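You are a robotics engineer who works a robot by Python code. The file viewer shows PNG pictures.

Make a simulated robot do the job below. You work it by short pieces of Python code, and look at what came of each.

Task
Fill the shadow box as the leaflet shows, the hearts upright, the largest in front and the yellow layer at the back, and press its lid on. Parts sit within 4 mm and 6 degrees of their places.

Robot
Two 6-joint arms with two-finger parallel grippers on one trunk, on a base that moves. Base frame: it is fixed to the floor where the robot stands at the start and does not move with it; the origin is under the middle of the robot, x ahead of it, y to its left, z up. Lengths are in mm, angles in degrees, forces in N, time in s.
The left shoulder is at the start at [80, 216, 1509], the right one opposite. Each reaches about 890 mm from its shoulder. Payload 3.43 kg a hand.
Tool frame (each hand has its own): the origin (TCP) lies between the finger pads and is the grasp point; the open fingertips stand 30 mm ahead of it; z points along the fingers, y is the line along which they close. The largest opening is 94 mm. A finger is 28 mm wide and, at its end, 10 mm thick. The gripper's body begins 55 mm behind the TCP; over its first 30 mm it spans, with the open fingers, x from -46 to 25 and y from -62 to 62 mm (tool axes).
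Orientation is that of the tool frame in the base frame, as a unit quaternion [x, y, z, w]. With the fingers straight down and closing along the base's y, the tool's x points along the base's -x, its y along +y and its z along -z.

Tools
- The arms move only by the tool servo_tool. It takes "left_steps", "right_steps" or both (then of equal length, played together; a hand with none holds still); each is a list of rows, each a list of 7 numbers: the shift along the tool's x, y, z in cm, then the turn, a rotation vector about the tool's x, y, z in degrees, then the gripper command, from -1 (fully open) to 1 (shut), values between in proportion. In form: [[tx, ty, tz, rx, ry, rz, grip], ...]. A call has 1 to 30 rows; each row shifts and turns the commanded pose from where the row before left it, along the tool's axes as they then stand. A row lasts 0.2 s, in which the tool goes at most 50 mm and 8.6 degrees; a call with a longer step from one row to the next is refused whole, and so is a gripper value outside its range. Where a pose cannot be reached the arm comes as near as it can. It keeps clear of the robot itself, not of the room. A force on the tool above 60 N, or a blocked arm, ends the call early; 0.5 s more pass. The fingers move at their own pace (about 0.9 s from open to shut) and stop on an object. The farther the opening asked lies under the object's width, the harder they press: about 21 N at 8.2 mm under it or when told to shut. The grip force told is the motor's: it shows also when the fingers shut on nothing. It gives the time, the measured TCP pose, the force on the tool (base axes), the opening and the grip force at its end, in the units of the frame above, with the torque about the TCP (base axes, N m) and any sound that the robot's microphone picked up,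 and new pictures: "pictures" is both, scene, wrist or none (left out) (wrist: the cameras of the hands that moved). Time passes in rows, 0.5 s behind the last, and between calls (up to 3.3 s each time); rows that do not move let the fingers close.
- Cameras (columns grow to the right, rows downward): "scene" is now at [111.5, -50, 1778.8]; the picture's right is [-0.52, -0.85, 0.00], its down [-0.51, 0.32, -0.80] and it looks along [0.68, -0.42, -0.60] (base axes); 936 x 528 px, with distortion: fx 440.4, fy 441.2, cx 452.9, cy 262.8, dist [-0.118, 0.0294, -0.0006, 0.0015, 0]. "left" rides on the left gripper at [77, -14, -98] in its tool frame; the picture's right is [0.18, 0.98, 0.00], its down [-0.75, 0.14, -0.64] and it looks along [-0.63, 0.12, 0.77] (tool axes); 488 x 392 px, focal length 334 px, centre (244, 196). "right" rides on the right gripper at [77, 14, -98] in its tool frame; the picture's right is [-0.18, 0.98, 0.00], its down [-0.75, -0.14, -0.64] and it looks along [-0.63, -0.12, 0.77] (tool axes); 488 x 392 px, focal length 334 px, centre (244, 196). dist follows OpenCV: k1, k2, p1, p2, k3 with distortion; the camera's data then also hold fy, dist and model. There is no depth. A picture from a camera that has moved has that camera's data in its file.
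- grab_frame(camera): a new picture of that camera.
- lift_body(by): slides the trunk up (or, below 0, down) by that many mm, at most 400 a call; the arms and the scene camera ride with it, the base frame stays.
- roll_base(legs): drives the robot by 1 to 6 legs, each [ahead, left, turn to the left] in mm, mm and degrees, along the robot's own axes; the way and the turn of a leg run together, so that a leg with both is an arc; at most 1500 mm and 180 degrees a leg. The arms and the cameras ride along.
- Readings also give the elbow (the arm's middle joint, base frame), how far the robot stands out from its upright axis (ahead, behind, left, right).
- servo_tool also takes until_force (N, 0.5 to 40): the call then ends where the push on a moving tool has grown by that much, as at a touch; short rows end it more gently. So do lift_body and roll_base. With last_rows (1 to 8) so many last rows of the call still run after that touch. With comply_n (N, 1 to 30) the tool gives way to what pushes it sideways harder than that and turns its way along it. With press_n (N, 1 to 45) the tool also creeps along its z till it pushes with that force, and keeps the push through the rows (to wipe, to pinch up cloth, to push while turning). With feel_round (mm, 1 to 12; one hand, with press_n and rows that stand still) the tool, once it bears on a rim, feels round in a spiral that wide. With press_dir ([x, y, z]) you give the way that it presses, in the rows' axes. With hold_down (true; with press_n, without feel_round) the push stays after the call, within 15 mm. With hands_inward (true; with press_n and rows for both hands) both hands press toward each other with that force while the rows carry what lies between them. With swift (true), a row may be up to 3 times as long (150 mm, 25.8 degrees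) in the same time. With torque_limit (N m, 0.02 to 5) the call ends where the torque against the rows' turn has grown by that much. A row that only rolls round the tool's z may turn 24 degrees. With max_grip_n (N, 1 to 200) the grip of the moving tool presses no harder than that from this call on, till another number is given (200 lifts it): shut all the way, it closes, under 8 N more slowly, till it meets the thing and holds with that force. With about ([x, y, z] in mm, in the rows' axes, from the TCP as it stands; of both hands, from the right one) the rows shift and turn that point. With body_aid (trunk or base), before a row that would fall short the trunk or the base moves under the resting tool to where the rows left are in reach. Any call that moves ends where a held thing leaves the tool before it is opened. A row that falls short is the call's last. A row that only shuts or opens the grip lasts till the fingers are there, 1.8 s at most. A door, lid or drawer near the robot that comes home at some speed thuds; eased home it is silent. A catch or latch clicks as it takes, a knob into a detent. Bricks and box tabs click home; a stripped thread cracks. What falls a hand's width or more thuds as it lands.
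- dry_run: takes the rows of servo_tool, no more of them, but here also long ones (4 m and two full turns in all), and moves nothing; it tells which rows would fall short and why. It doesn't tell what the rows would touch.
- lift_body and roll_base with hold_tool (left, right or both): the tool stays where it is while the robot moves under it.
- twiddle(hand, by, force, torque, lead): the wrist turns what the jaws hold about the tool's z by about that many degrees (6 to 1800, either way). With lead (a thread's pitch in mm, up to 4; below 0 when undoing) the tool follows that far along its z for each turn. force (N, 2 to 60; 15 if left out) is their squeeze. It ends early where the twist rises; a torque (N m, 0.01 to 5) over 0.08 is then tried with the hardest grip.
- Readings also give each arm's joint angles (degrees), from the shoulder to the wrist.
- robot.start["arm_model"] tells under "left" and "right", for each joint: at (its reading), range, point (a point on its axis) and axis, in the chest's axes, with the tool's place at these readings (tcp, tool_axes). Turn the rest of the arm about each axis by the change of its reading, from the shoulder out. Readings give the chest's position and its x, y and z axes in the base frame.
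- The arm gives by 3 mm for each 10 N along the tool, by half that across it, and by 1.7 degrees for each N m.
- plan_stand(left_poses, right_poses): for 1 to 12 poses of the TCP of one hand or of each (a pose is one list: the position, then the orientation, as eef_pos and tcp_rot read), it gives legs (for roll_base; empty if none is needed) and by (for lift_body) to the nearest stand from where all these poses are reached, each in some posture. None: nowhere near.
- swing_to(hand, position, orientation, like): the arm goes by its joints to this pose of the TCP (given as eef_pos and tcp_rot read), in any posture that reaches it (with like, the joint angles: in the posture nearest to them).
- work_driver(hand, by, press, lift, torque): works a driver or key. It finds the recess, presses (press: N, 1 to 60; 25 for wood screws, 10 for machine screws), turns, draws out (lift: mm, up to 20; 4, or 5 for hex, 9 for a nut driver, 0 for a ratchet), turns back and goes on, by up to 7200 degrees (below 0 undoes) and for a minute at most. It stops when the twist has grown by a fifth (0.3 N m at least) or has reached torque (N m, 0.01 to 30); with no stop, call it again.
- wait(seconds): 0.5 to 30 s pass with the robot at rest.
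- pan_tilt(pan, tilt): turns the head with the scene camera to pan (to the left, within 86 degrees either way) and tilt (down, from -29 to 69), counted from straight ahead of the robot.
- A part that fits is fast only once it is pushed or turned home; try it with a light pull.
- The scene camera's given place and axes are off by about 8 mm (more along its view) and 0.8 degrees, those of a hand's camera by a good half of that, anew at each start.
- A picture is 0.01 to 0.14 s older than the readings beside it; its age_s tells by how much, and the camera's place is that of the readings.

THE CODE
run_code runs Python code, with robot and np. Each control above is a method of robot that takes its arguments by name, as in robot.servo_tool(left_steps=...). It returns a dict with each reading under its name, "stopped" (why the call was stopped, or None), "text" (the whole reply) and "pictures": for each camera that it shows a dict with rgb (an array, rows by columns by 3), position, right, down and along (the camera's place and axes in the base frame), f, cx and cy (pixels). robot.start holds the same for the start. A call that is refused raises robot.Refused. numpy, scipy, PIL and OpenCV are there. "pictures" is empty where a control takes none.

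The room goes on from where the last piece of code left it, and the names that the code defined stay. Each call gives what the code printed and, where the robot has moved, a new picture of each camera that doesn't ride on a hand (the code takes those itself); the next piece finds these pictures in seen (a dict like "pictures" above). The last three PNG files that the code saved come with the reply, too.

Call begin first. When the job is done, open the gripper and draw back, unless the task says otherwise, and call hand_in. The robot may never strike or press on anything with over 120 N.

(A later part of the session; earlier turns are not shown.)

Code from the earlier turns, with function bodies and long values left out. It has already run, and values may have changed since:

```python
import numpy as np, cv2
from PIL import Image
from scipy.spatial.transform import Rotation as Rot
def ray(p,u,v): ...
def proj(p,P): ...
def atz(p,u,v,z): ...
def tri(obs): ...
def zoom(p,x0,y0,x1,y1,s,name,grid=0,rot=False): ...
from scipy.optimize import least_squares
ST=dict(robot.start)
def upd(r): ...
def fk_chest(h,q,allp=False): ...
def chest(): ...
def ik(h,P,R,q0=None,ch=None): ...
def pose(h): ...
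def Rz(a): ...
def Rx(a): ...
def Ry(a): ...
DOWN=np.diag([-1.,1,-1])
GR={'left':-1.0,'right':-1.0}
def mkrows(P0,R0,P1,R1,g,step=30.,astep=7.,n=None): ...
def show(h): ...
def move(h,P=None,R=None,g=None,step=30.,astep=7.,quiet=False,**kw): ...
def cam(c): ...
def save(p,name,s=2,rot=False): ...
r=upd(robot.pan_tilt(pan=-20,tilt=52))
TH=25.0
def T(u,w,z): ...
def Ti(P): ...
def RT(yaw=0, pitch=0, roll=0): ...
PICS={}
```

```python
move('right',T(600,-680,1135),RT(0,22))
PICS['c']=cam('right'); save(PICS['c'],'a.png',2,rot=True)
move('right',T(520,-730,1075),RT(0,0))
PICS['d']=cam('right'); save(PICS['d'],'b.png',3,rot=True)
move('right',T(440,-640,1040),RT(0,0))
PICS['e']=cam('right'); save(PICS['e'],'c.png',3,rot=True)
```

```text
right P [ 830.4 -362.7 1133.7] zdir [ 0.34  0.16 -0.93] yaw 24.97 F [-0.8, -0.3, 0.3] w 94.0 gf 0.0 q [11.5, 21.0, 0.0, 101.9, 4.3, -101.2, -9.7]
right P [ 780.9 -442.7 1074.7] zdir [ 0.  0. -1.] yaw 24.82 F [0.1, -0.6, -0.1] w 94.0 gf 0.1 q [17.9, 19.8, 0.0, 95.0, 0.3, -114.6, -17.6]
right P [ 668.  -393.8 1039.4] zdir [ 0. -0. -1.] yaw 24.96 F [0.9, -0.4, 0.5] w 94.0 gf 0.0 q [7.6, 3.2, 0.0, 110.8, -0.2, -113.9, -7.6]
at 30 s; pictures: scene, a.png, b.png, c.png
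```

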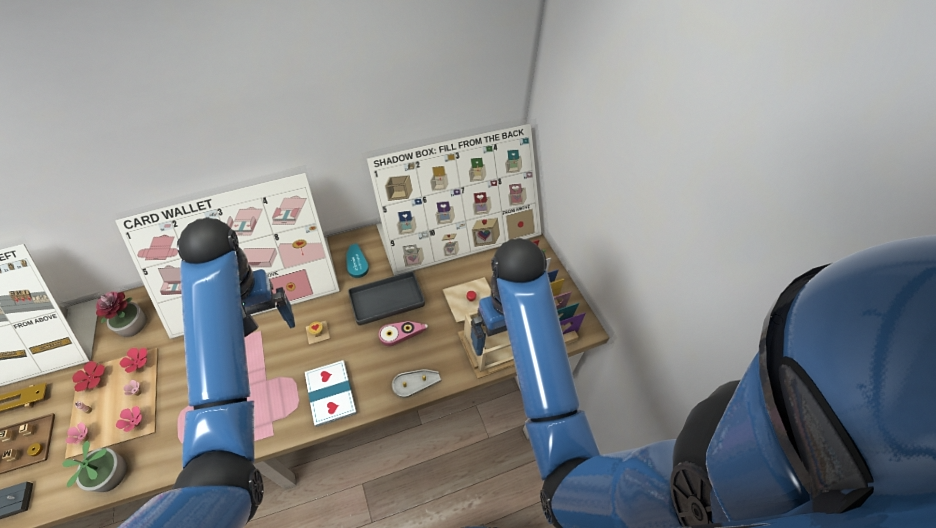

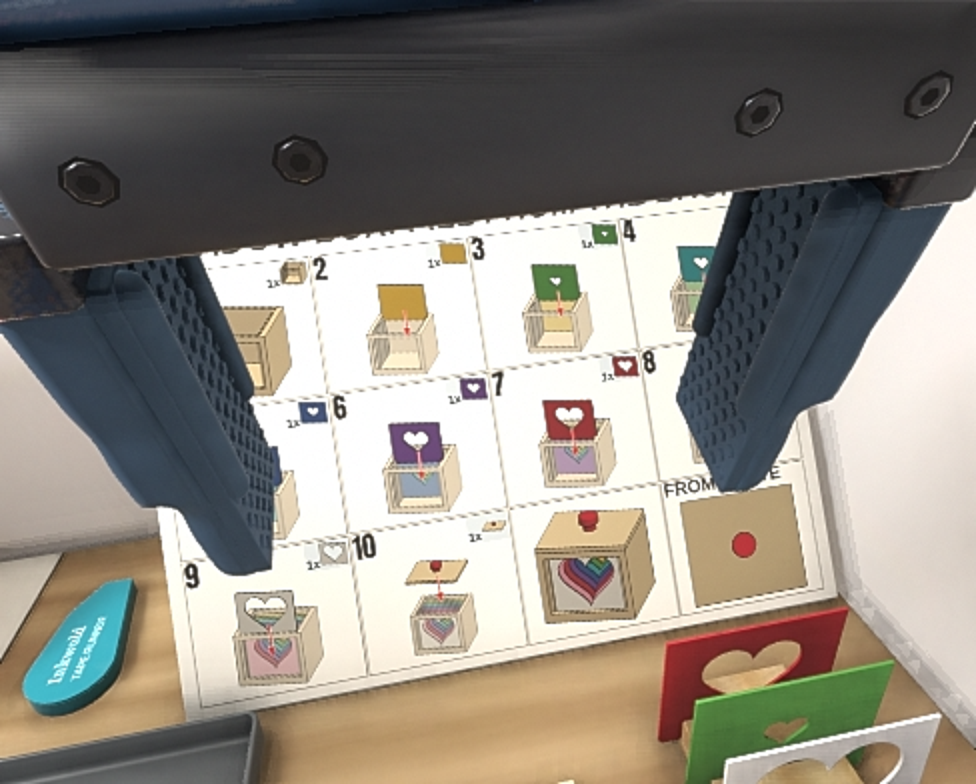

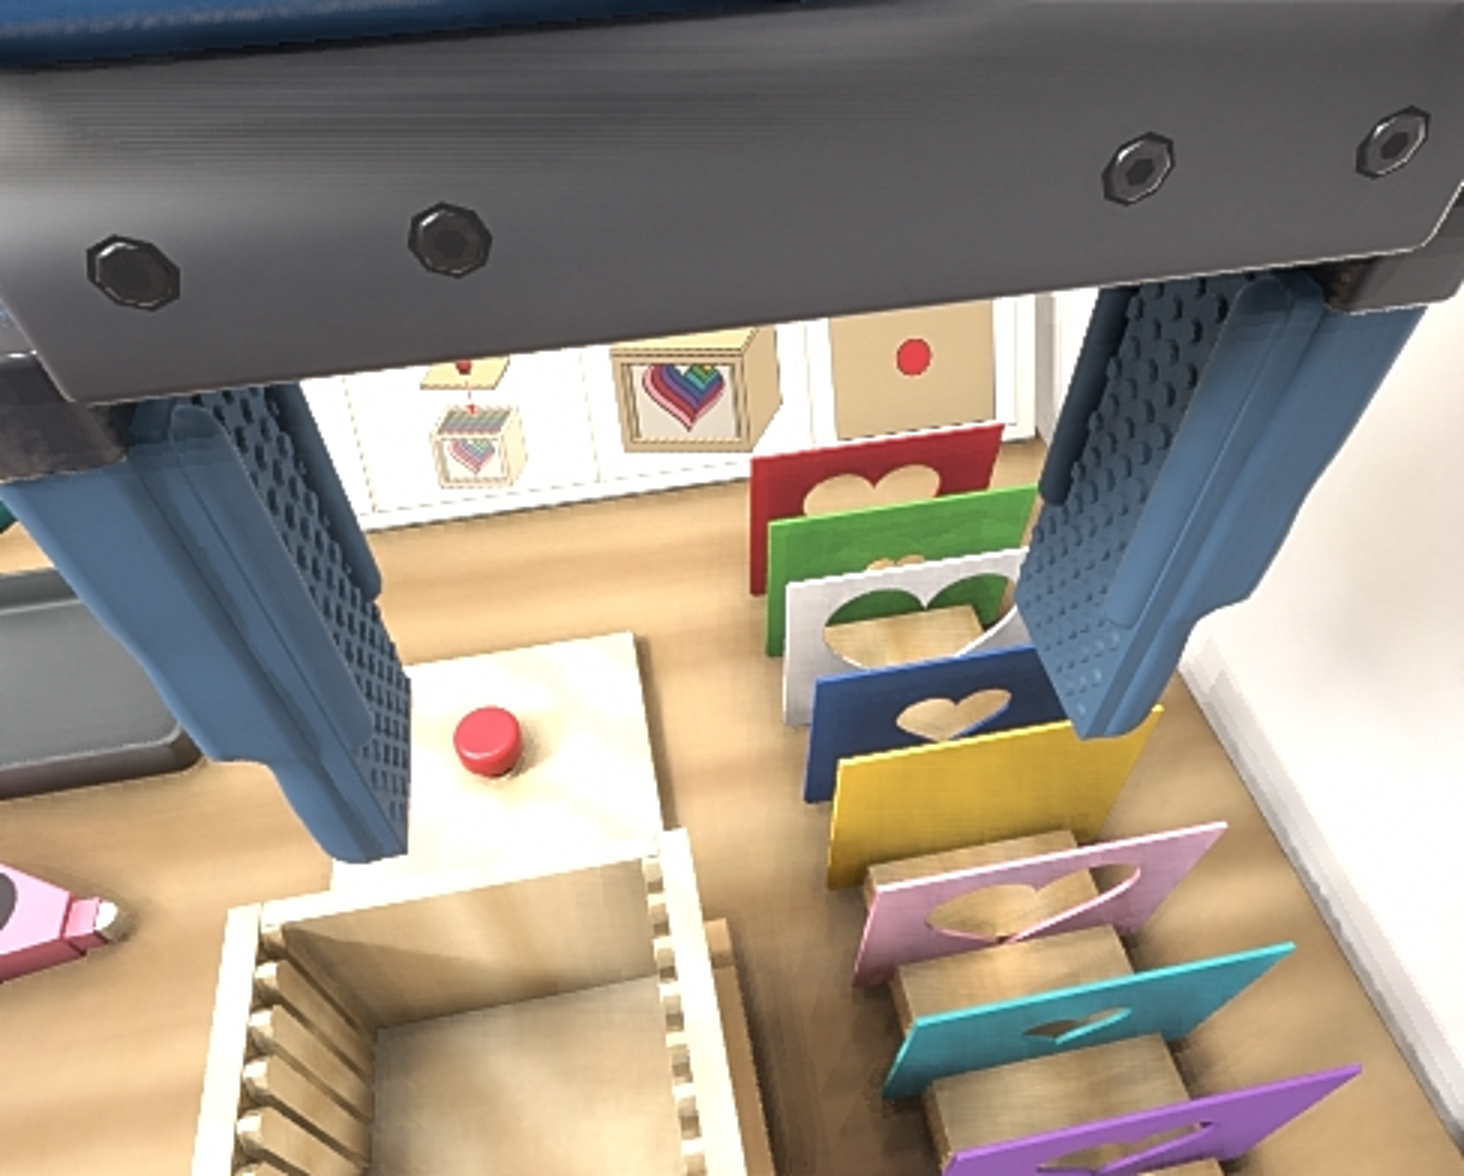

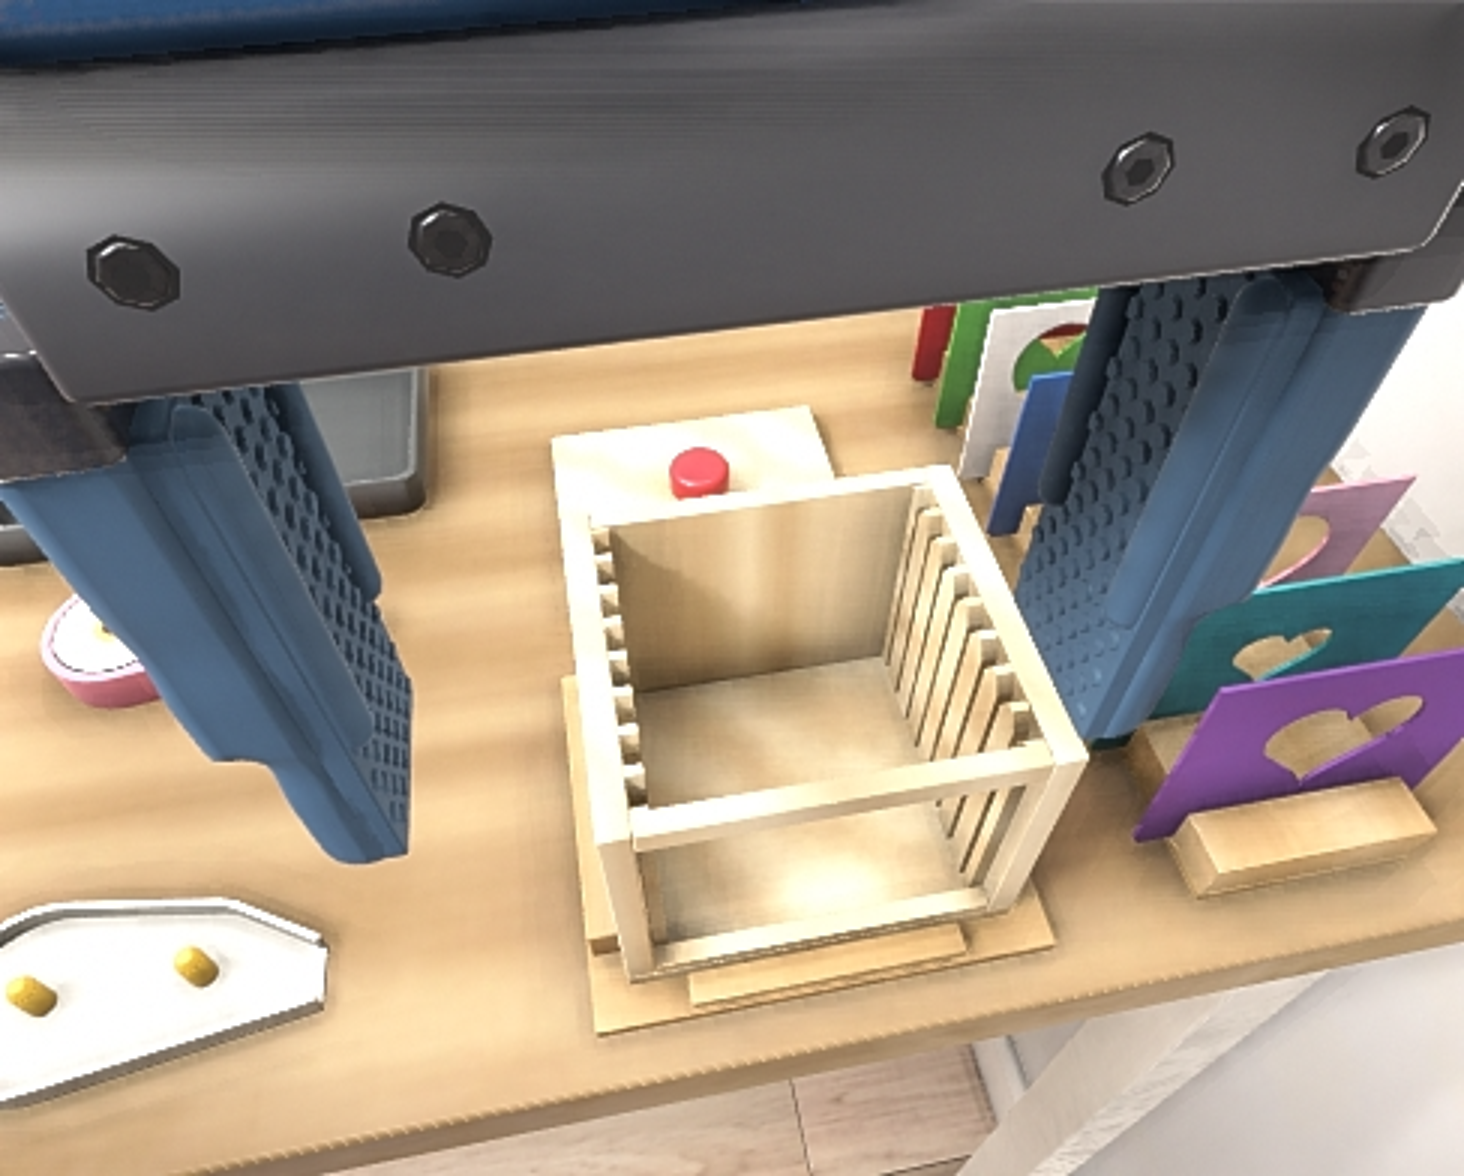

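```python
def flip(p,h='right',P=None,R=None):
    q=dict(p); q['rgb']=np.ascontiguousarray(p['rgb'][::-1,::-1]); q['right']=-np.array(p['right']); q['down']=-np.array(p['down']); q['cx']=243.5;q['cy']=195.5
    q['hand']=h; q['P']=P; q['R']=R
    return q
F={k:flip(v) for k,v in PICS.items()}
def o(k,X,Y,s): return (F[k],X/s-.5,Y/s-.5)
def tt(*obs):
    P,e=tri(obs); return Ti(P),e
print('box BR',tt(o('a',871,683,2),o('d',685,829,3),o('e',950,465,3)))
print('box BL',tt(o('a',569,744,2),o('d',229,909,3),o('e',561,505,3)))
print('lid BR',tt(o('a',675,495,2),o('d',632,632,3),o('e',808,405,3),o('b',1062,1089,3)))
print('lid BL',tt(o('a',486,525,2),o('e',552,437,3),o('b',759,1148,3)))
print('knob',tt(o('a',611,577,2),o('d',488,733,3),o('e',699,466,3)))
print('red TR',tt(o('a',961,360,2),o('d',1004,424,3),o('c',848,608,2)))
print('red TL',tt(o('b',1213,890,3),o('d',751,458,3),o('c',667,641,2)))
print('red BL',tt(o('b',1177,1033,3),o('d',750,596,3),o('c',660,740,2),o('e',912,381,3)))
print('pink TR',tt(o('d',1227,823,3),o('e',1414,476,3)))
```

```text
box BR (array([ 560.97, -726.6 ,  938.82]), [0.9, 0.5, 0.6])
box BL (array([ 561.01, -614.86,  941.07]), [0.4, 1.0, 0.7])
lid BR (array([ 693.42, -722.03,  853.15]), [1.4, 0.1, 0.6, 1.1])
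lid BL (array([ 695.97, -610.61,  850.19]), [0.9, 0.8, 0.8])
knob (array([ 645.6 , -665.97,  869.94]), [0.3, 0.3, 0.4])
red TR (array([ 703.41, -867.63,  931.11]), [0.8, 1.1, 0.7])
red TL (array([ 704.51, -772.99,  929.68]), [0.5, 0.9, 1.3])
red BL (array([ 706.64, -774.41,  849.19]), [1.0, 1.3, 1.7, 1.2])
pink TR (array([ 541.39, -869.36,  927.09]), [0.2, 0.2])
at 30 s; pictures: none, as the robot has not moved
```

```python
for X,Y in [(1183,668),(1300,860),(1455,1140)]:
    print(Ti(atz(*o('d',X,Y,3),848)))
for X,Y in [(200,1170),(800,1030),(1400,905)]:
    print('front',Ti(atz(*o('e',X,Y,3),848)))
for X,Y in [(597,843),(1088,757)]:
    print('boxfront',Ti(atz(*o('e',X,Y,3),940)))
print(Ti([163.4,-341,0]),Ti(ST['chest position']))
move('right',T(500,-620,1060),RT(0,0))
r=upd(robot.roll_base(legs=[[20,-45,0]]))
print(r['stopped'],Ti(ST['chest position']),ST['stands out'],ST['chest axes']); print(Ti(pose('right')[0]))
```

```text
[ 638.03 -934.69  848.  ]
[ 555.15 -936.07  848.  ]
[ 467.92 -933.1   848.  ]
front [ 436.62 -502.1   848.  ]
front [ 441.46 -659.07  848.  ]
front [ 443.02 -843.4   848.  ]
boxfront [ 461.14 -614.26  940.  ]
boxfront [ 461.61 -725.22  940.  ]
[   3.98 -378.11    0.  ] [   0.2  -375.57 1508.2 ]
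right P [ 715.6 -351.9 1061.5] zdir [ 0.  0. -1.] yaw 24.82 F [0.5, -0.7, 0.7] w 94.0 gf 0.0 q [4.3, 13.2, 0.0, 102.1, 0.2, -115.2, -4.0]
None [  23.08 -428.72 1506.9 ] [627.0, 394.0, 347.0, 369.0] [[0.9066, 0.4219, -0.0024], [-0.4219, 0.9066, 0.0047], [0.0042, -0.0033, 1.0]]
[ 522.47 -672.19 1058.6 ]
at 33 s; pictures: scene
```

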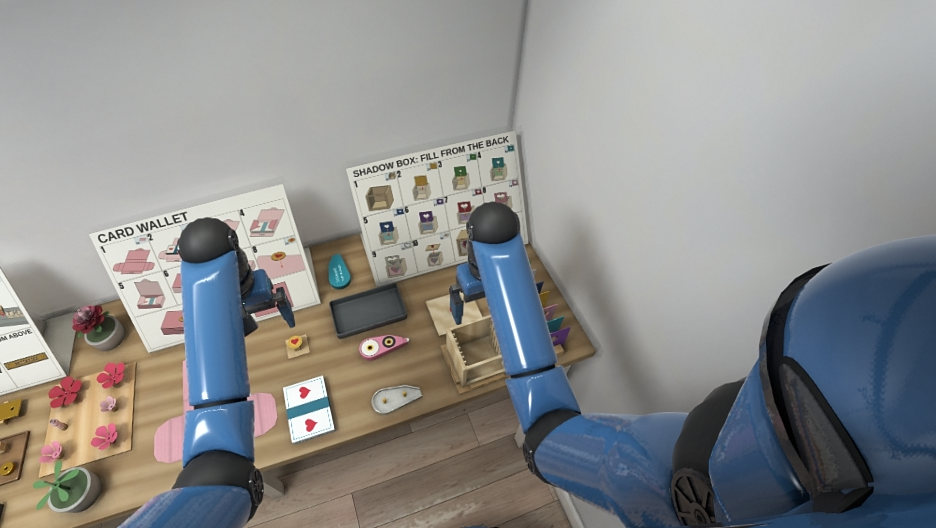

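```python
def snap(h='right'):
    p=cam(h); P,R=pose(h)
    return flip(p,h,P,R)
def sv(p,name,s=2):
    a=p['rgb'] if isinstance(p,dict) else p
    Image.fromarray(a).resize((a.shape[1]*s,a.shape[0]*s),Image.BICUBIC).save(name)
def sheet(ps,name,cols=3,s=1):
    ims=[p['rgb'] if isinstance(p,dict) else p for p in ps]
    while len(ims)%cols: ims.append(np.zeros_like(ims[0]))
    a=np.vstack([np.hstack(ims[i:i+cols]) for i in range(0,len(ims),cols)])
    sv(a,name,s)
views=[(470,-670,1020,0,0),(480,-640,1010,-30,0),(500,-620,1010,-60,0),(525,-620,1010,-90,0),(560,-630,1020,-120,0),(580,-650,1020,-160,0),
       (600,-740,1010,-110,0),(540,-760,1010,-80,0),(500,-790,1010,-30,0),(490,-760,1020,20,0),(490,-740,1020,50,0),(520,-730,1020,90,0)]
for v in views:
    q,e,m=ik('right',T(*v[:3]),RT(v[3],v[4])); print(v,q,round(e,1),round(m,1))
```

```text
(470, -670, 1020, 0, 0) [   4.15    3.54    0.    107.5    -0.28 -110.89   -4.28] 0.0 4.1
(480, -640, 1010, -30, 0) [  -0.49    4.56    0.    104.41   -0.29 -108.85   30.36] 0.0 6.2
(500, -620, 1010, -60, 0) [  -3.34    7.74    0.    100.46   -0.29 -108.08   63.22] 0.0 6.9
(525, -620, 1010, -90, 0) [  -3.15   11.61    0.     95.4    -0.29 -106.89   93.03] 0.0 8.1
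(560, -630, 1020, -120, 0) [  -1.66   17.32    0.     89.23   -0.29 -106.43  121.55] 0.0 8.6
(580, -650, 1020, -160, 0) [   0.8    20.53    0.     84.5    -0.28 -104.9   159.09] 0.0 10.1
(600, -740, 1010, -110, 0) [  10.99   25.33    0.     75.33   -0.25 -100.49   98.93] 0.0 14.5
(540, -760, 1010, -80, 0) [  14.92   16.32    0.     88.97   -0.24 -105.09   64.98] 0.0 9.9
(500, -790, 1010, -30, 0) [  20.23   11.73    0.     95.37   -0.22 -106.88    9.67] 0.0 8.1
(490, -760, 1020, 20, 0) [  16.74    9.1     0.    100.65   -0.24 -109.55  -36.85] 0.0 5.4
(490, -740, 1020, 50, 0) [  13.99    8.28    0.    101.7    -0.25 -109.79  -64.11] 0.0 5.2
(520, -730, 1020, 90, 0) [  11.72   12.43    0.     96.19   -0.25 -108.45 -101.83] 0.0 6.6
at 33 s; pictures: none, as the robot has not moved
```

```python
CAL=[]
for v in views:
    r=move('right',T(*v[:3]),RT(v[3],v[4]),quiet=True)
    if r['stopped']: break
    upd(robot.wait(seconds=0.6))
    p=snap(); CAL.append(p)
    print(v,Ti(p['P']), Rot.from_matrix(RT(v[3],v[4]).T@p['R']).as_rotvec(degrees=True), p['R'].T@(p['position']-p['P']), p['R'].T@p['along'])
sheet(CAL[:6],'a.png'); sheet(CAL[6:],'b.png')
```

```text
(470, -670, 1020, 0, 0) [ 467.24 -666.4  1021.1 ] [ 0.02 -0.11  0.18] [ 76.51  13.73 -99.06] [-0.63 -0.12  0.77]
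(480, -640, 1010, -30, 0) [ 481.54 -639.53 1008.6 ] [ 0.33 -0.24 -0.19] [ 78.57  15.05 -99.72] [-0.63 -0.12  0.77]
(500, -620, 1010, -60, 0) [ 498.12 -620.78 1011.7 ] [-0.22  0.07 -0.2 ] [  75.76   14.42 -100.06] [-0.63 -0.12  0.77]
(525, -620, 1010, -90, 0) [ 525.71 -618.86 1011.3 ] [ 0.06  0.1  -0.  ] [ 76.67  14.95 -97.39] [-0.63 -0.12  0.77]
(560, -630, 1020, -120, 0) [ 560.28 -631.34 1019.3 ] [-0.15  0.17  0.19] [ 76.85  14.   -99.44] [-0.63 -0.12  0.77]
(580, -650, 1020, -160, 0) [ 580.24 -649.58 1020.5 ] [ 0.03 -0.36 -0.18] [ 75.7   14.76 -98.19] [-0.63 -0.12  0.77]
(600, -740, 1010, -110, 0) [ 600.85 -740.95 1010.6 ] [ 0.01 -0.16  0.22] [ 77.18  14.5  -98.22] [-0.63 -0.12  0.77]
(540, -760, 1010, -80, 0) [ 538.38 -759.71 1009.1 ] [-0.41 -0.04  0.03] [ 75.94  16.77 -97.34] [-0.63 -0.12  0.77]
(500, -790, 1010, -30, 0) [ 500.95 -790.03 1010.1 ] [0.12 0.22 0.16] [ 75.71  12.26 -99.03] [-0.63 -0.12  0.77]
(490, -760, 1020, 20, 0) [ 488.58 -759.77 1019.5 ] [ 0.11  0.04 -0.18] [ 76.47  14.27 -98.97] [-0.63 -0.12  0.77]
(490, -740, 1020, 50, 0) [ 489.88 -739.96 1020.  ] [-0.25 -0.05 -0.3 ] [ 76.19  14.53 -97.7 ] [-0.63 -0.12  0.77]
(520, -730, 1020, 90, 0) [ 521.29 -730.33 1019.4 ] [-0.1   0.06  0.41] [ 76.69  13.55 -99.69] [-0.63 -0.12  0.77]
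at 60 s; pictures: scene, a.png, b.png
```

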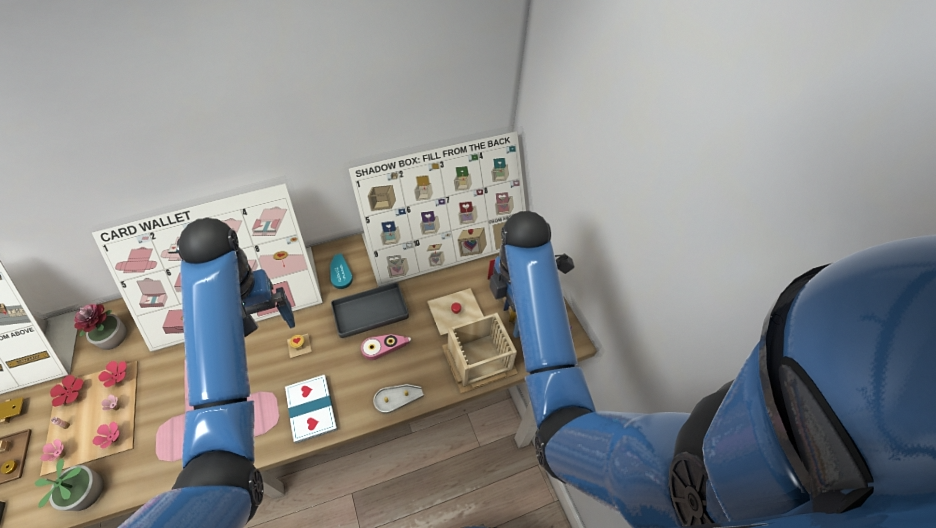

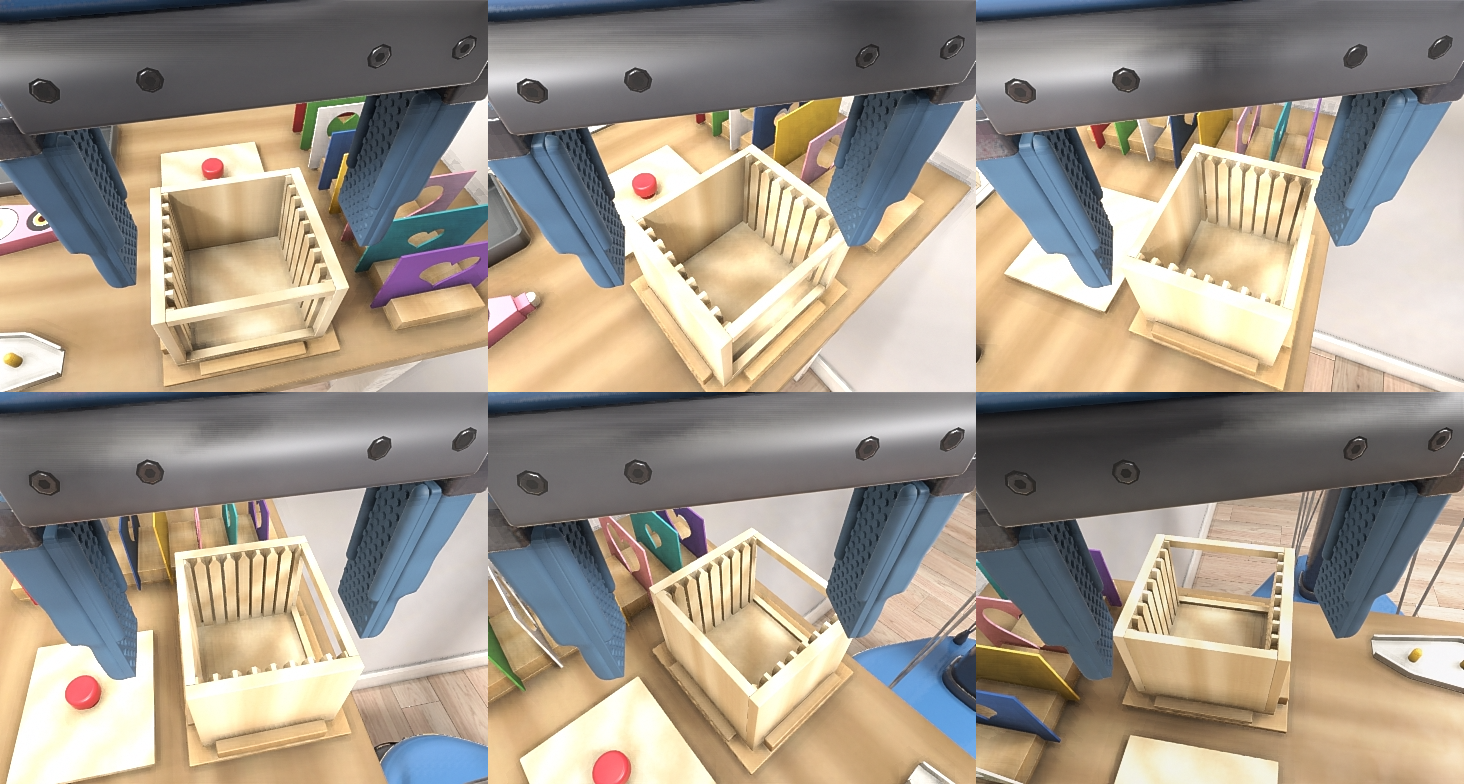

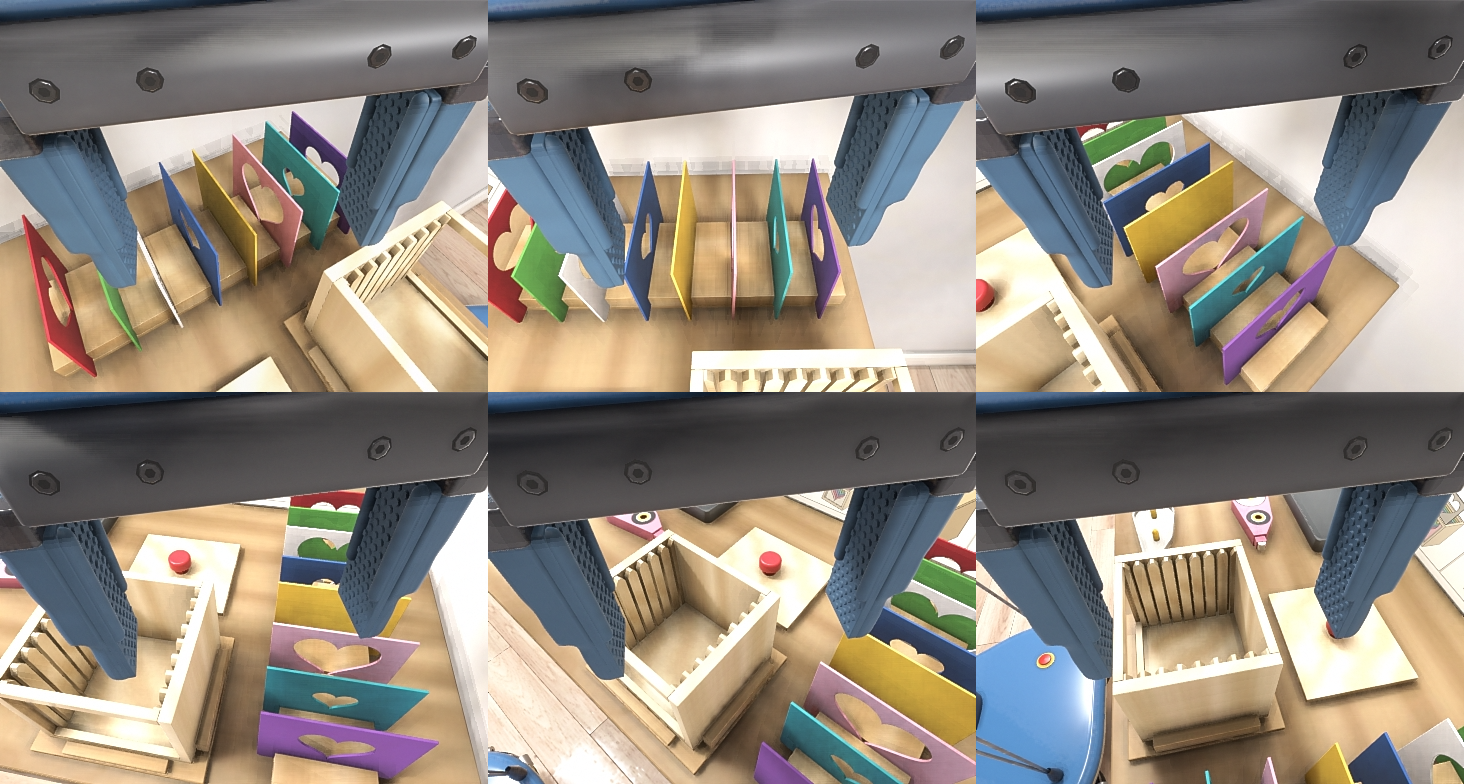

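```python
for i in range(5):
    r=upd(robot.wait(seconds=0.5)); p=snap()
    print(r['right_eef_pos'],r['right_tcp_rot'],p['position'],np.round(p['along']*1000,1),r['chest position'],r['right_joint angles'],r['right_force'])
for i in range(3):
    r=upd(robot.servo_tool(right_steps=[[0,0,0,0,0,0,-1]],pictures='wrist')); p=r['pictures']['right']
    print(r['right_eef_pos'],r['right_tcp_rot'],p['position'],np.round(p['along']*1000,1),r['chest position'],r['right_joint angles'],r['right_force'])
```

```text
[781.1, -441.6, 1019.4] [0.841, -0.54, 0.0, 0.001] [ 800.7 -516.8 1119.1] [-154.5  622.6 -767.2] [195.9, -373.7, 1507.3] [12.4, 13.1, 0.0, 94.6, 0.0, -107.7, -102.0] [-1.2, 0.7, -0.1]
[781.1, -441.6, 1019.4] [0.841, -0.54, 0.0, 0.001] [ 800.7 -516.8 1119.2] [-154.5  622.6 -767.2] [195.8, -373.8, 1507.3] [12.4, 13.1, 0.0, 94.6, 0.0, -107.7, -102.0] [0.1, -0.2, 0.0]
[781.1, -441.6, 1019.4] [0.841, -0.54, 0.0, 0.001] [ 800.7 -516.8 1119.2] [-154.5  622.6 -767.2] [195.8, -373.8, 1507.3] [12.4, 13.1, 0.0, 94.6, 0.0, -107.7, -102.0] [-0.5, -0.3, -0.7]
[781.1, -441.6, 1019.4] [0.841, -0.54, 0.0, 0.001] [ 800.7 -516.8 1119.2] [-154.5  622.6 -767.2] [195.9, -373.8, 1507.3] [12.4, 13.1, 0.0, 94.6, 0.0, -107.7, -102.0] [0.0, 1.2, -0.4]
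[781.1, -441.6, 1019.4] [0.841, -0.54, 0.0, 0.001] [ 800.7 -516.8 1119.2] [-154.5  622.6 -767.2] [195.9, -373.8, 1507.3] [12.4, 13.1, 0.0, 94.6, 0.0, -107.7, -102.0] [-0.2, -0.1, -0.6]
[781.1, -441.6, 1019.4] [0.841, -0.54, 0.0, 0.001] [ 800.7 -516.8 1119.2] [-154.4  622.6 -767.2] [195.8, -373.8, 1507.3] [12.4, 13.1, 0.0, 94.6, 0.0, -107.7, -102.0] [-0.1, -0.1, -0.4]
[781.1, -441.6, 1019.4] [0.841, -0.54, 0.0, 0.001] [ 800.7 -516.8 1119.2] [-154.5  622.6 -767.2] [195.8, -373.8, 1507.3] [12.4, 13.1, 0.0, 94.6, 0.0, -107.7, -102.0] [-0.4, 0.4, 0.3]
[781.1, -441.6, 1019.4] [0.841, -0.54, 0.0, 0.001] [ 800.7 -516.8 1119.2] [-154.5  622.6 -767.2] [195.8, -373.8, 1507.3] [12.4, 13.1, 0.0, 94.6, 0.0, -107.7, -102.0] [0.7, -0.2, -0.5]
at 64 s; pictures: scene
```

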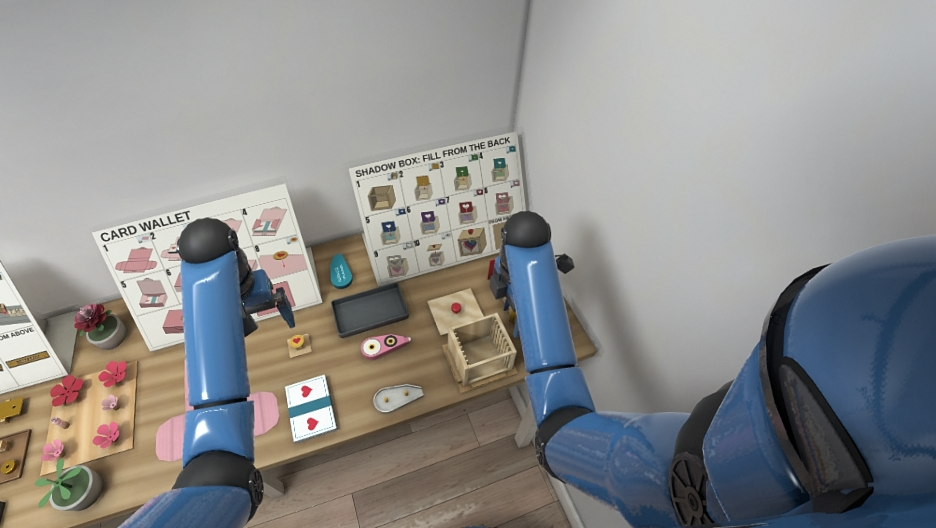

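```python
picks={0:dict(BL=(151,187),BR=(299,168),FR=(348,290),FL=(151,323)),
1:dict(BL=(141,220),BR=(262,145),FL=(236,345)),
2:dict(BR=(221,144),BL=(151,259),FL=(316,318)),
3:dict(BR=(175,159),FR=(304,144),FL=(362,275),BL=(186,305)),
4:dict(BR=(163,193),FR=(264,136),BL=(263,308)),
5:dict(FR=(181,143),FL=(318,156),BL=(315,267),BR=(139,244)),
6:dict(BR=(323,270),FR=(443,201)),7:dict(BR=(204,352),FR=(414,349)),
9:dict(BR=(215,192),FR=(172,332)),10:dict(BL=(183,139),BR=(290,204),FR=(187,315)),
11:dict(FL=(136,164),BL=(265,146),BR=(307,270),FR=(137,301))}
RTI=Rz(-TH)
def camRt(p): # table frame
    M=np.stack([p['right'],p['down'],p['along']],1); U,_,V=np.linalg.svd(M)
    return RTI@(U@V),RTI@np.array(p['position'])
def pj(Rc,tc,X,f=334.4):
    c=(np.atleast_2d(X)-tc)@Rc
    return np.stack([c[:,0]/c[:,2]*f+243.5,c[:,1]/c[:,2]*f+195.5],1)
def corr(Rc,tc,d): return Rc@Rot.from_rotvec(np.radians(d[3:6])).as_matrix(), tc+Rc@d[:3]
names=['BL','BR','FR','FL']
def res(x):
    out=[]
    for i,pk in picks.items():
        Rc,tc=corr(*camRt(CAL[i]),x[:6])
        for n,uv in pk.items():
            k=names.index(n); out+=list(pj(Rc,tc,x[6+3*k:9+3*k])[0]-uv)
    return np.r_[out,x[:3]/4,x[3:6]/.5]
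s=least_squares(res,np.r_[np.zeros(6),561,-615,940,561,-726,940,461,-726,940,461,-615,940])
print(s.x[:6]);print(s.x[6:].reshape(4,3));print(np.std(s.fun[:-6]))
print(np.round(s.fun[:-6].reshape(-1,2).T,1))
# nominal mount in the tool frame
Ms=[p['R'].T@np.stack([p['right'],p['down'],p['along']],1) for p in CAL]
Mn=Rot.from_matrix(Ms).mean(); print(Mn.as_matrix().round(4)); print(np.array([(Mn.inv()*Rot.from_matrix(m)).as_rotvec(degrees=True) for m in Ms]).std(0))
ts=np.array([p['R'].T@(p['position']-p['P']) for p in CAL]); print(ts.mean(0),ts.std(0))
zoom(CAL[3],160,130,380,390,5,'a.png',10)
zoom(CAL[11],120,130,340,390,5,'b.png',10)
```

```text
[ 2.41  1.85 -2.68 -0.2  -1.1  -0.29]
[[ 558.15 -614.28  936.5 ]
 [ 559.63 -724.1   936.09]
 [ 459.52 -725.29  935.01]
 [ 458.3  -614.08  936.47]]
2.184327897476896
[[ 2.1 -1.8 -2.2  1.9 -2.9  2.5 -0.4 -3.6 -5.2 -3.3  1.3  2.   2.8  1.7
  -0.6  0.9  4.7  2.1  0.3 -3.9 -0.8  0.2 -1.5  2.9  1.  -0.9 -0.   0.
   2.9  2.5  1.3 -1.8 -2.7 -1.7]
 [ 1.  -0.6 -1.5  0.5 -2.7 -2.  -1.1  0.6  3.9  4.6 -0.1 -1.3 -4.8 -5.5
   2.1 -0.6  1.4 -0.3 -0.   1.5 -0.4  2.4  1.4 -1.1  0.1 -2.  -1.1 -0.4
   0.3  1.   0.6  2.4  0.5  1.2]]
[[ 0.18  0.75 -0.63]
 [-0.98  0.14 -0.12]
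 [-0.    0.64  0.77]]
[0.06 0.07 0.06]
[ 76.52  14.4  -98.73] [0.77 1.02 0.9 ]
at 64 s; pictures: a.png, b.png
```

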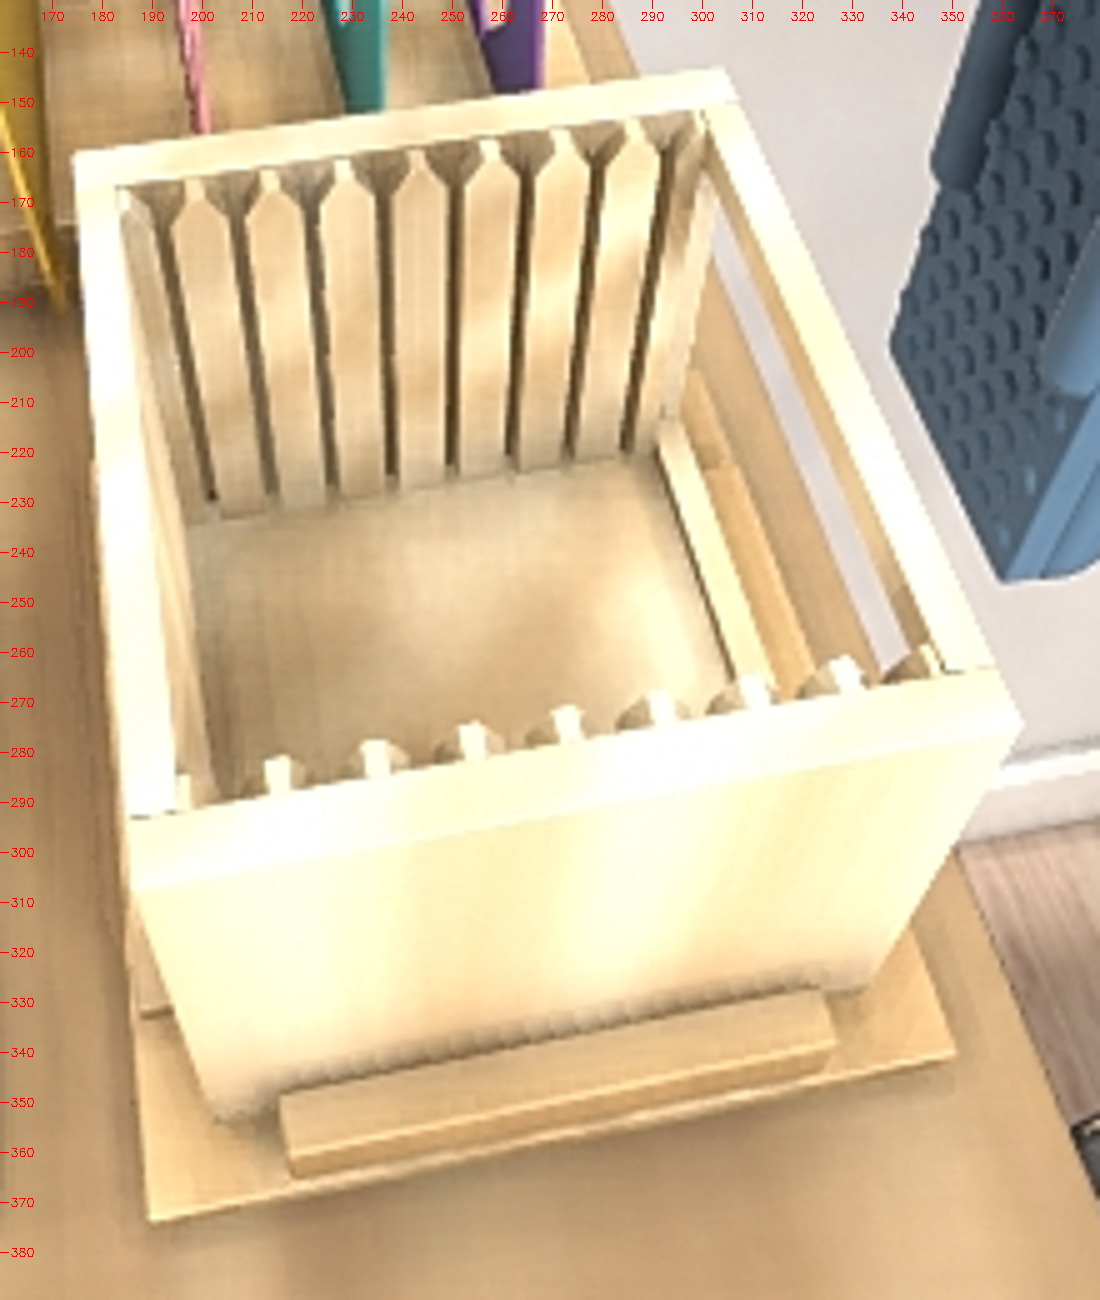

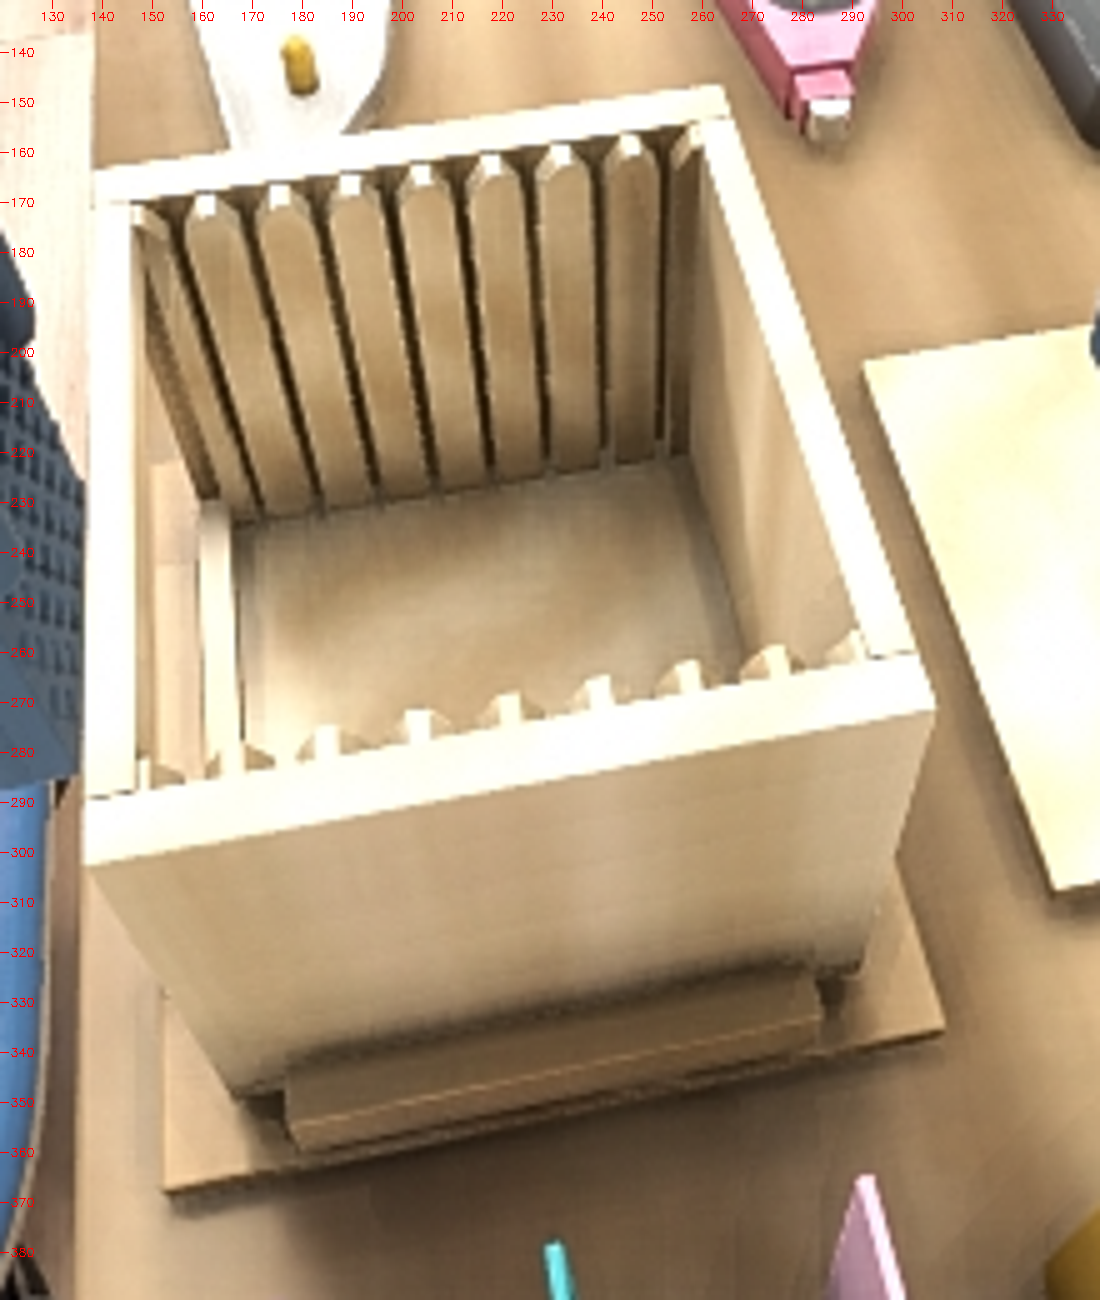

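```python
from scipy.ndimage import map_coordinates, gaussian_filter
# mask of the open gripper (flipped picture)
def mk_mask(polys):
    m=np.zeros((392,488),np.uint8)
    for pl in polys: cv2.fillPoly(m,[np.array(pl,np.int32)],1)
    return cv2.dilate(m,np.ones((7,7),np.uint8))>0
BODY=[(0,0),(487,0),(487,100),(440,104),(440,90),(30,136),(0,165)]
MOPEN=mk_mask([BODY,[(0,130),(100,126),(128,196),(138,228),(137,288),(108,289),(90,256),(70,253),(0,160)],[(366,92),(476,90),(418,200),(402,207),(380,246),(360,248),(337,200),(345,165)]])
SG=np.array([[sx,sy,sz] for sx in(-1,1) for sy in(-1,1) for sz in(-1,1)],float)
def cub(c,R,h): return (np.array(c,float),R,np.array(h,float))
def occluded(tc,X,cubs,shr=0.6):
    occ=np.zeros(len(X),bool)
    for c,R,h in cubs:
        o_=(tc-c)@R; d=(X-tc)@R; hh=np.maximum(h-shr,0.2)
        with np.errstate(divide='ignore',invalid='ignore'):
            t1=(-hh-o_)/d; t2=(hh-o_)/d
        tn=np.minimum(t1,t2).max(1); tf=np.maximum(t1,t2).min(1)
        occ|=(tn<tf)&(tn<0.995)&(tf>0)
    return occ
def cub_edges(cb,tc,sil=True,skip_bottom=True,extra_top=False):
    # returns list of (a,b) in unit coordinates
    c,R,h=cb; o_=(tc-c)@R; E=[]
    for ax in range(3):
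        i,j=[k for k in range(3) if k!=ax]
        for si in(-1,1):
            for sj in(-1,1):
                fi=si*o_[i]>h[i]; fj=sj*o_[j]>h[j]
                istop=(j==2 and sj==1)
                if skip_bottom and j==2 and sj==-1: continue
                if (fi!=fj) or ((not sil or (extra_top and istop)) and fi and fj):
                    a=np.zeros(3);a[i]=si;a[j]=sj;b=a.copy();a[ax]=-1;b[ax]=1;E.append((a,b))
    return E
def prep(p):
    if 'g' not in p: p['g']=np.stack([gaussian_filter(p['rgb'][...,k].astype(float),0.5) for k in range(3)],-1)
    return p['g']
def search(p,uv,nrm,rng,thr=10):
    g=prep(p); s=np.arange(-rng-1,rng+1.01,0.25)
    tg=np.stack([-nrm[:,1],nrm[:,0]],1); prof=0
    for dt in(-1,0,1):
        pts=uv[:,None,:]+nrm[:,None,:]*s[None,:,None]+tg[:,None,:]*dt
        prof=prof+np.stack([map_coordinates(g[...,k],[pts[...,1],pts[...,0]],order=1,mode='nearest') for k in range(3)],-1)/3
    d=np.linalg.norm(prof[:,4:]-prof[:,:-4],axis=2)/np.sqrt(3); sc=s[2:-2]
    d=gaussian_filter(d,(0,1))
    wgt=d*np.exp(-.5*(sc/(rng*1.0))**2)
    ispk=np.zeros_like(d,bool); ispk[:,1:-1]=(d[:,1:-1]>=d[:,:-2])&(d[:,1:-1]>d[:,2:])
    k=np.argmax(wgt*ispk,1); k=np.clip(k,1,d.shape[1]-2); n=np.arange(len(k))
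    a,b,c=d[n,k-1],d[n,k],d[n,k+1]
    off=sc[k]+0.25*np.clip(0.5*(a-c)/np.where(np.abs(a-2*b+c)>1e-6,a-2*b+c,-1e-6),-1,1)
    return off,b,(b>thr)&ispk[n,k]&(np.abs(off)<=rng)
def gather(p,Rc,tc,objs,rng,mask,ds=4.,thr=10):
    # objs: dict name->(cub,mode); mode: 'sil','box','inner','occ'
    cubs=[v[0] for v in objs.values() if v[1]!='inner']
    out=[]
    for n,(cb,mode) in objs.items():
        if mode=='occ': continue
        c,R,h=cb
        if mode=='inner':
            E=[(np.array(a,float),np.array(b,float)) for a,b in [((-1,-1,1),(1,-1,1)),((-1,1,1),(1,1,1)),((-1,-1,1),(-1,1,1)),((1,-1,1),(1,1,1))]]
        else: E=cub_edges(cb,tc,True,mode!='silb',mode=='box')
        for a,b in E:
            L=np.linalg.norm((b-a)*h)
            if L<10: continue
            t=np.linspace(3/L,1-3/L,max(2,int(L/ds)))
            U=a+(b-a)*t[:,None]; X=c+(U*h)@R.T
            if ((X-tc)@Rc[:,2]).min()<30: continue
            uv=pj(Rc,tc,X); uv2=pj(Rc,tc,X+R@((b-a)*h)/L*.5); tg=uv2-uv; ln=np.linalg.norm(tg,axis=1)
            nrm=np.stack([tg[:,1],-tg[:,0]],1)/ln[:,None]
            ok=(uv[:,0]>4)&(uv[:,0]<483)&(uv[:,1]>4)&(uv[:,1]<387)&(ln>0.1)
            ok[ok]&=~mask[uv[ok,1].round().astype(int),uv[ok,0].round().astype(int)]
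            ok&=~occluded(tc,X,cubs)
            if not ok.any(): continue
            off,st,good=search(p,uv[ok],nrm[ok],rng,thr)
            if good.any(): out.append((n,U[ok][good],(uv[ok]+nrm[ok]*off[:,None])[good],nrm[ok][good],np.clip(st[good]/40,.3,1)))
    # merge by object
    res={}
    for n in set(x[0] for x in out):
        res[n]=[np.concatenate([x[k] for x in out if x[0]==n]) for k in(1,2,3,4)]
    return res
def eres(G,Rc,tc,objs):
    out=[]
    for n in sorted(G):
        U,uv,nrm,w=G[n]; c,R,h=objs[n][0]
        e=((pj(Rc,tc,c+(U*h)@R.T)-uv)*nrm).sum(1)
        out.append(w*np.sign(e)*np.sqrt(np.log1p((e/0.6)**2))*0.6)
    return np.concatenate(out) if out else np.zeros(0)
def overlay(p,Rc,tc,objs,s=3,G=None):
    a=np.array(Image.fromarray(p['rgb']).resize((488*s,392*s),Image.BICUBIC))
    cubs=[v[0] for v in objs.values() if v[1]!='inner']
    for n,(cb,mode) in objs.items():
        c,R,h=cb
        E=cub_edges(cb,tc,False,False)
        if mode=='inner': E=[e for e in E if e[0][2]==1 and e[1][2]==1]
        for a_,b_ in E:
            L=np.linalg.norm((b_-a_)*h); t=np.linspace(0,1,max(2,int(L/2)))
            X=c+((a_+(b_-a_)*t[:,None])*h)@R.T
            X=X[((X-tc)@Rc[:,2]>20)]
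            if len(X)==0: continue
            X=X[~occluded(tc,X,cubs)]
            for u,v in pj(Rc,tc,X):
                if abs(u)<2000 and abs(v)<2000: cv2.circle(a,(int((u+.5)*s),int((v+.5)*s)),1,(255,0,0) if n not in('red','pink') else (0,0,255),-1)
    return a
COL=['purple','teal','pink','yellow','blue','white','green','red']
def model(x):
    bu,bw,by,bz,ba,bb,ia,ib=x[:8]; tz,cw,ch,ct=x[8:12]; lu,lw,ly,lz=x[12:16]
    O={'box':(cub([bu,bw,bz-44],Rz(by),[ba,bb,44]),'box'),'in':(cub([bu,bw,bz-1],Rz(by),[ia,ib,1]),'inner'),
       'lid':(cub([lu,lw,lz-1.5],Rz(ly),[x[16],x[17],1.5]),'sil')}
    for k,n in enumerate(COL):
        u,w,yw,ln=x[18+4*k:22+4*k]; R=Rz(yw)@Ry(ln)
        O[n]=(cub(np.array([u,w,tz])+R@[0,0,-ch/2],R,[ct/2,cw/2,ch/2]),'sil')
    O['rack']=(cub([590,-819,856],np.eye(3),[140,35,12]),'occ')
    return O
HE=s.x[:6].copy()
# first guess for the layers from hand picks of their far top corners
cp={'purple':[(7,326,158),(6,292,112)],'teal':[(7,289,160),(6,266,122),(8,326,218)],'pink':[(7,246,159),(6,233,135),(8,292,188)],'yellow':[(7,198,161),(6,194,149),(8,257,161)],'blue':[(7,161,162),(6,160,162),(8,234,144)],'red':[(6,23,215)]}
def cpic(p,d):
    Rc,tc=corr(*camRt(p),d); q=dict(p); q['position']=tc;q['right'],q['down'],q['along']=Rc.T; return q
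for n,l in cp.items():
    if len(l)>1: print(n,tri([(cpic(CAL[i],HE),u,v) for i,u,v in l]))
    else: print(n,atz(cpic(CAL[l[0][0]],HE),l[0][1],l[0][2],927))
for i,uv in [(3,(153,239)),(3,(37,253)),(4,(150,286)),(11,(292,201)),(11,(331,307)),(11,(443,285))]: print(atz(cpic(CAL[i],HE),*uv,849))
```

```text
purple (array([ 479.11, -867.04,  925.52]), [0.1, 0.1])
teal (array([ 506.39, -868.56,  923.29]), [1.2, 0.8, 0.5])
pink (array([ 540.06, -869.09,  923.68]), [1.1, 1.1, 1.0])
yellow (array([ 577.11, -867.14,  925.07]), [1.8, 1.1, 1.2])
blue (array([ 606.22, -867.56,  923.73]), [2.0, 1.2, 0.9])
red [ 705.42 -863.92  927.  ]
[ 595.51 -715.39  849.  ]
[ 697.69 -718.73  849.  ]
[ 596.67 -716.79  849.  ]
[ 593.84 -604.84  849.  ]
[ 595.54 -718.93  849.  ]
[ 696.12 -717.79  849.  ]
at 64 s; pictures: none, as the robot has not moved
```

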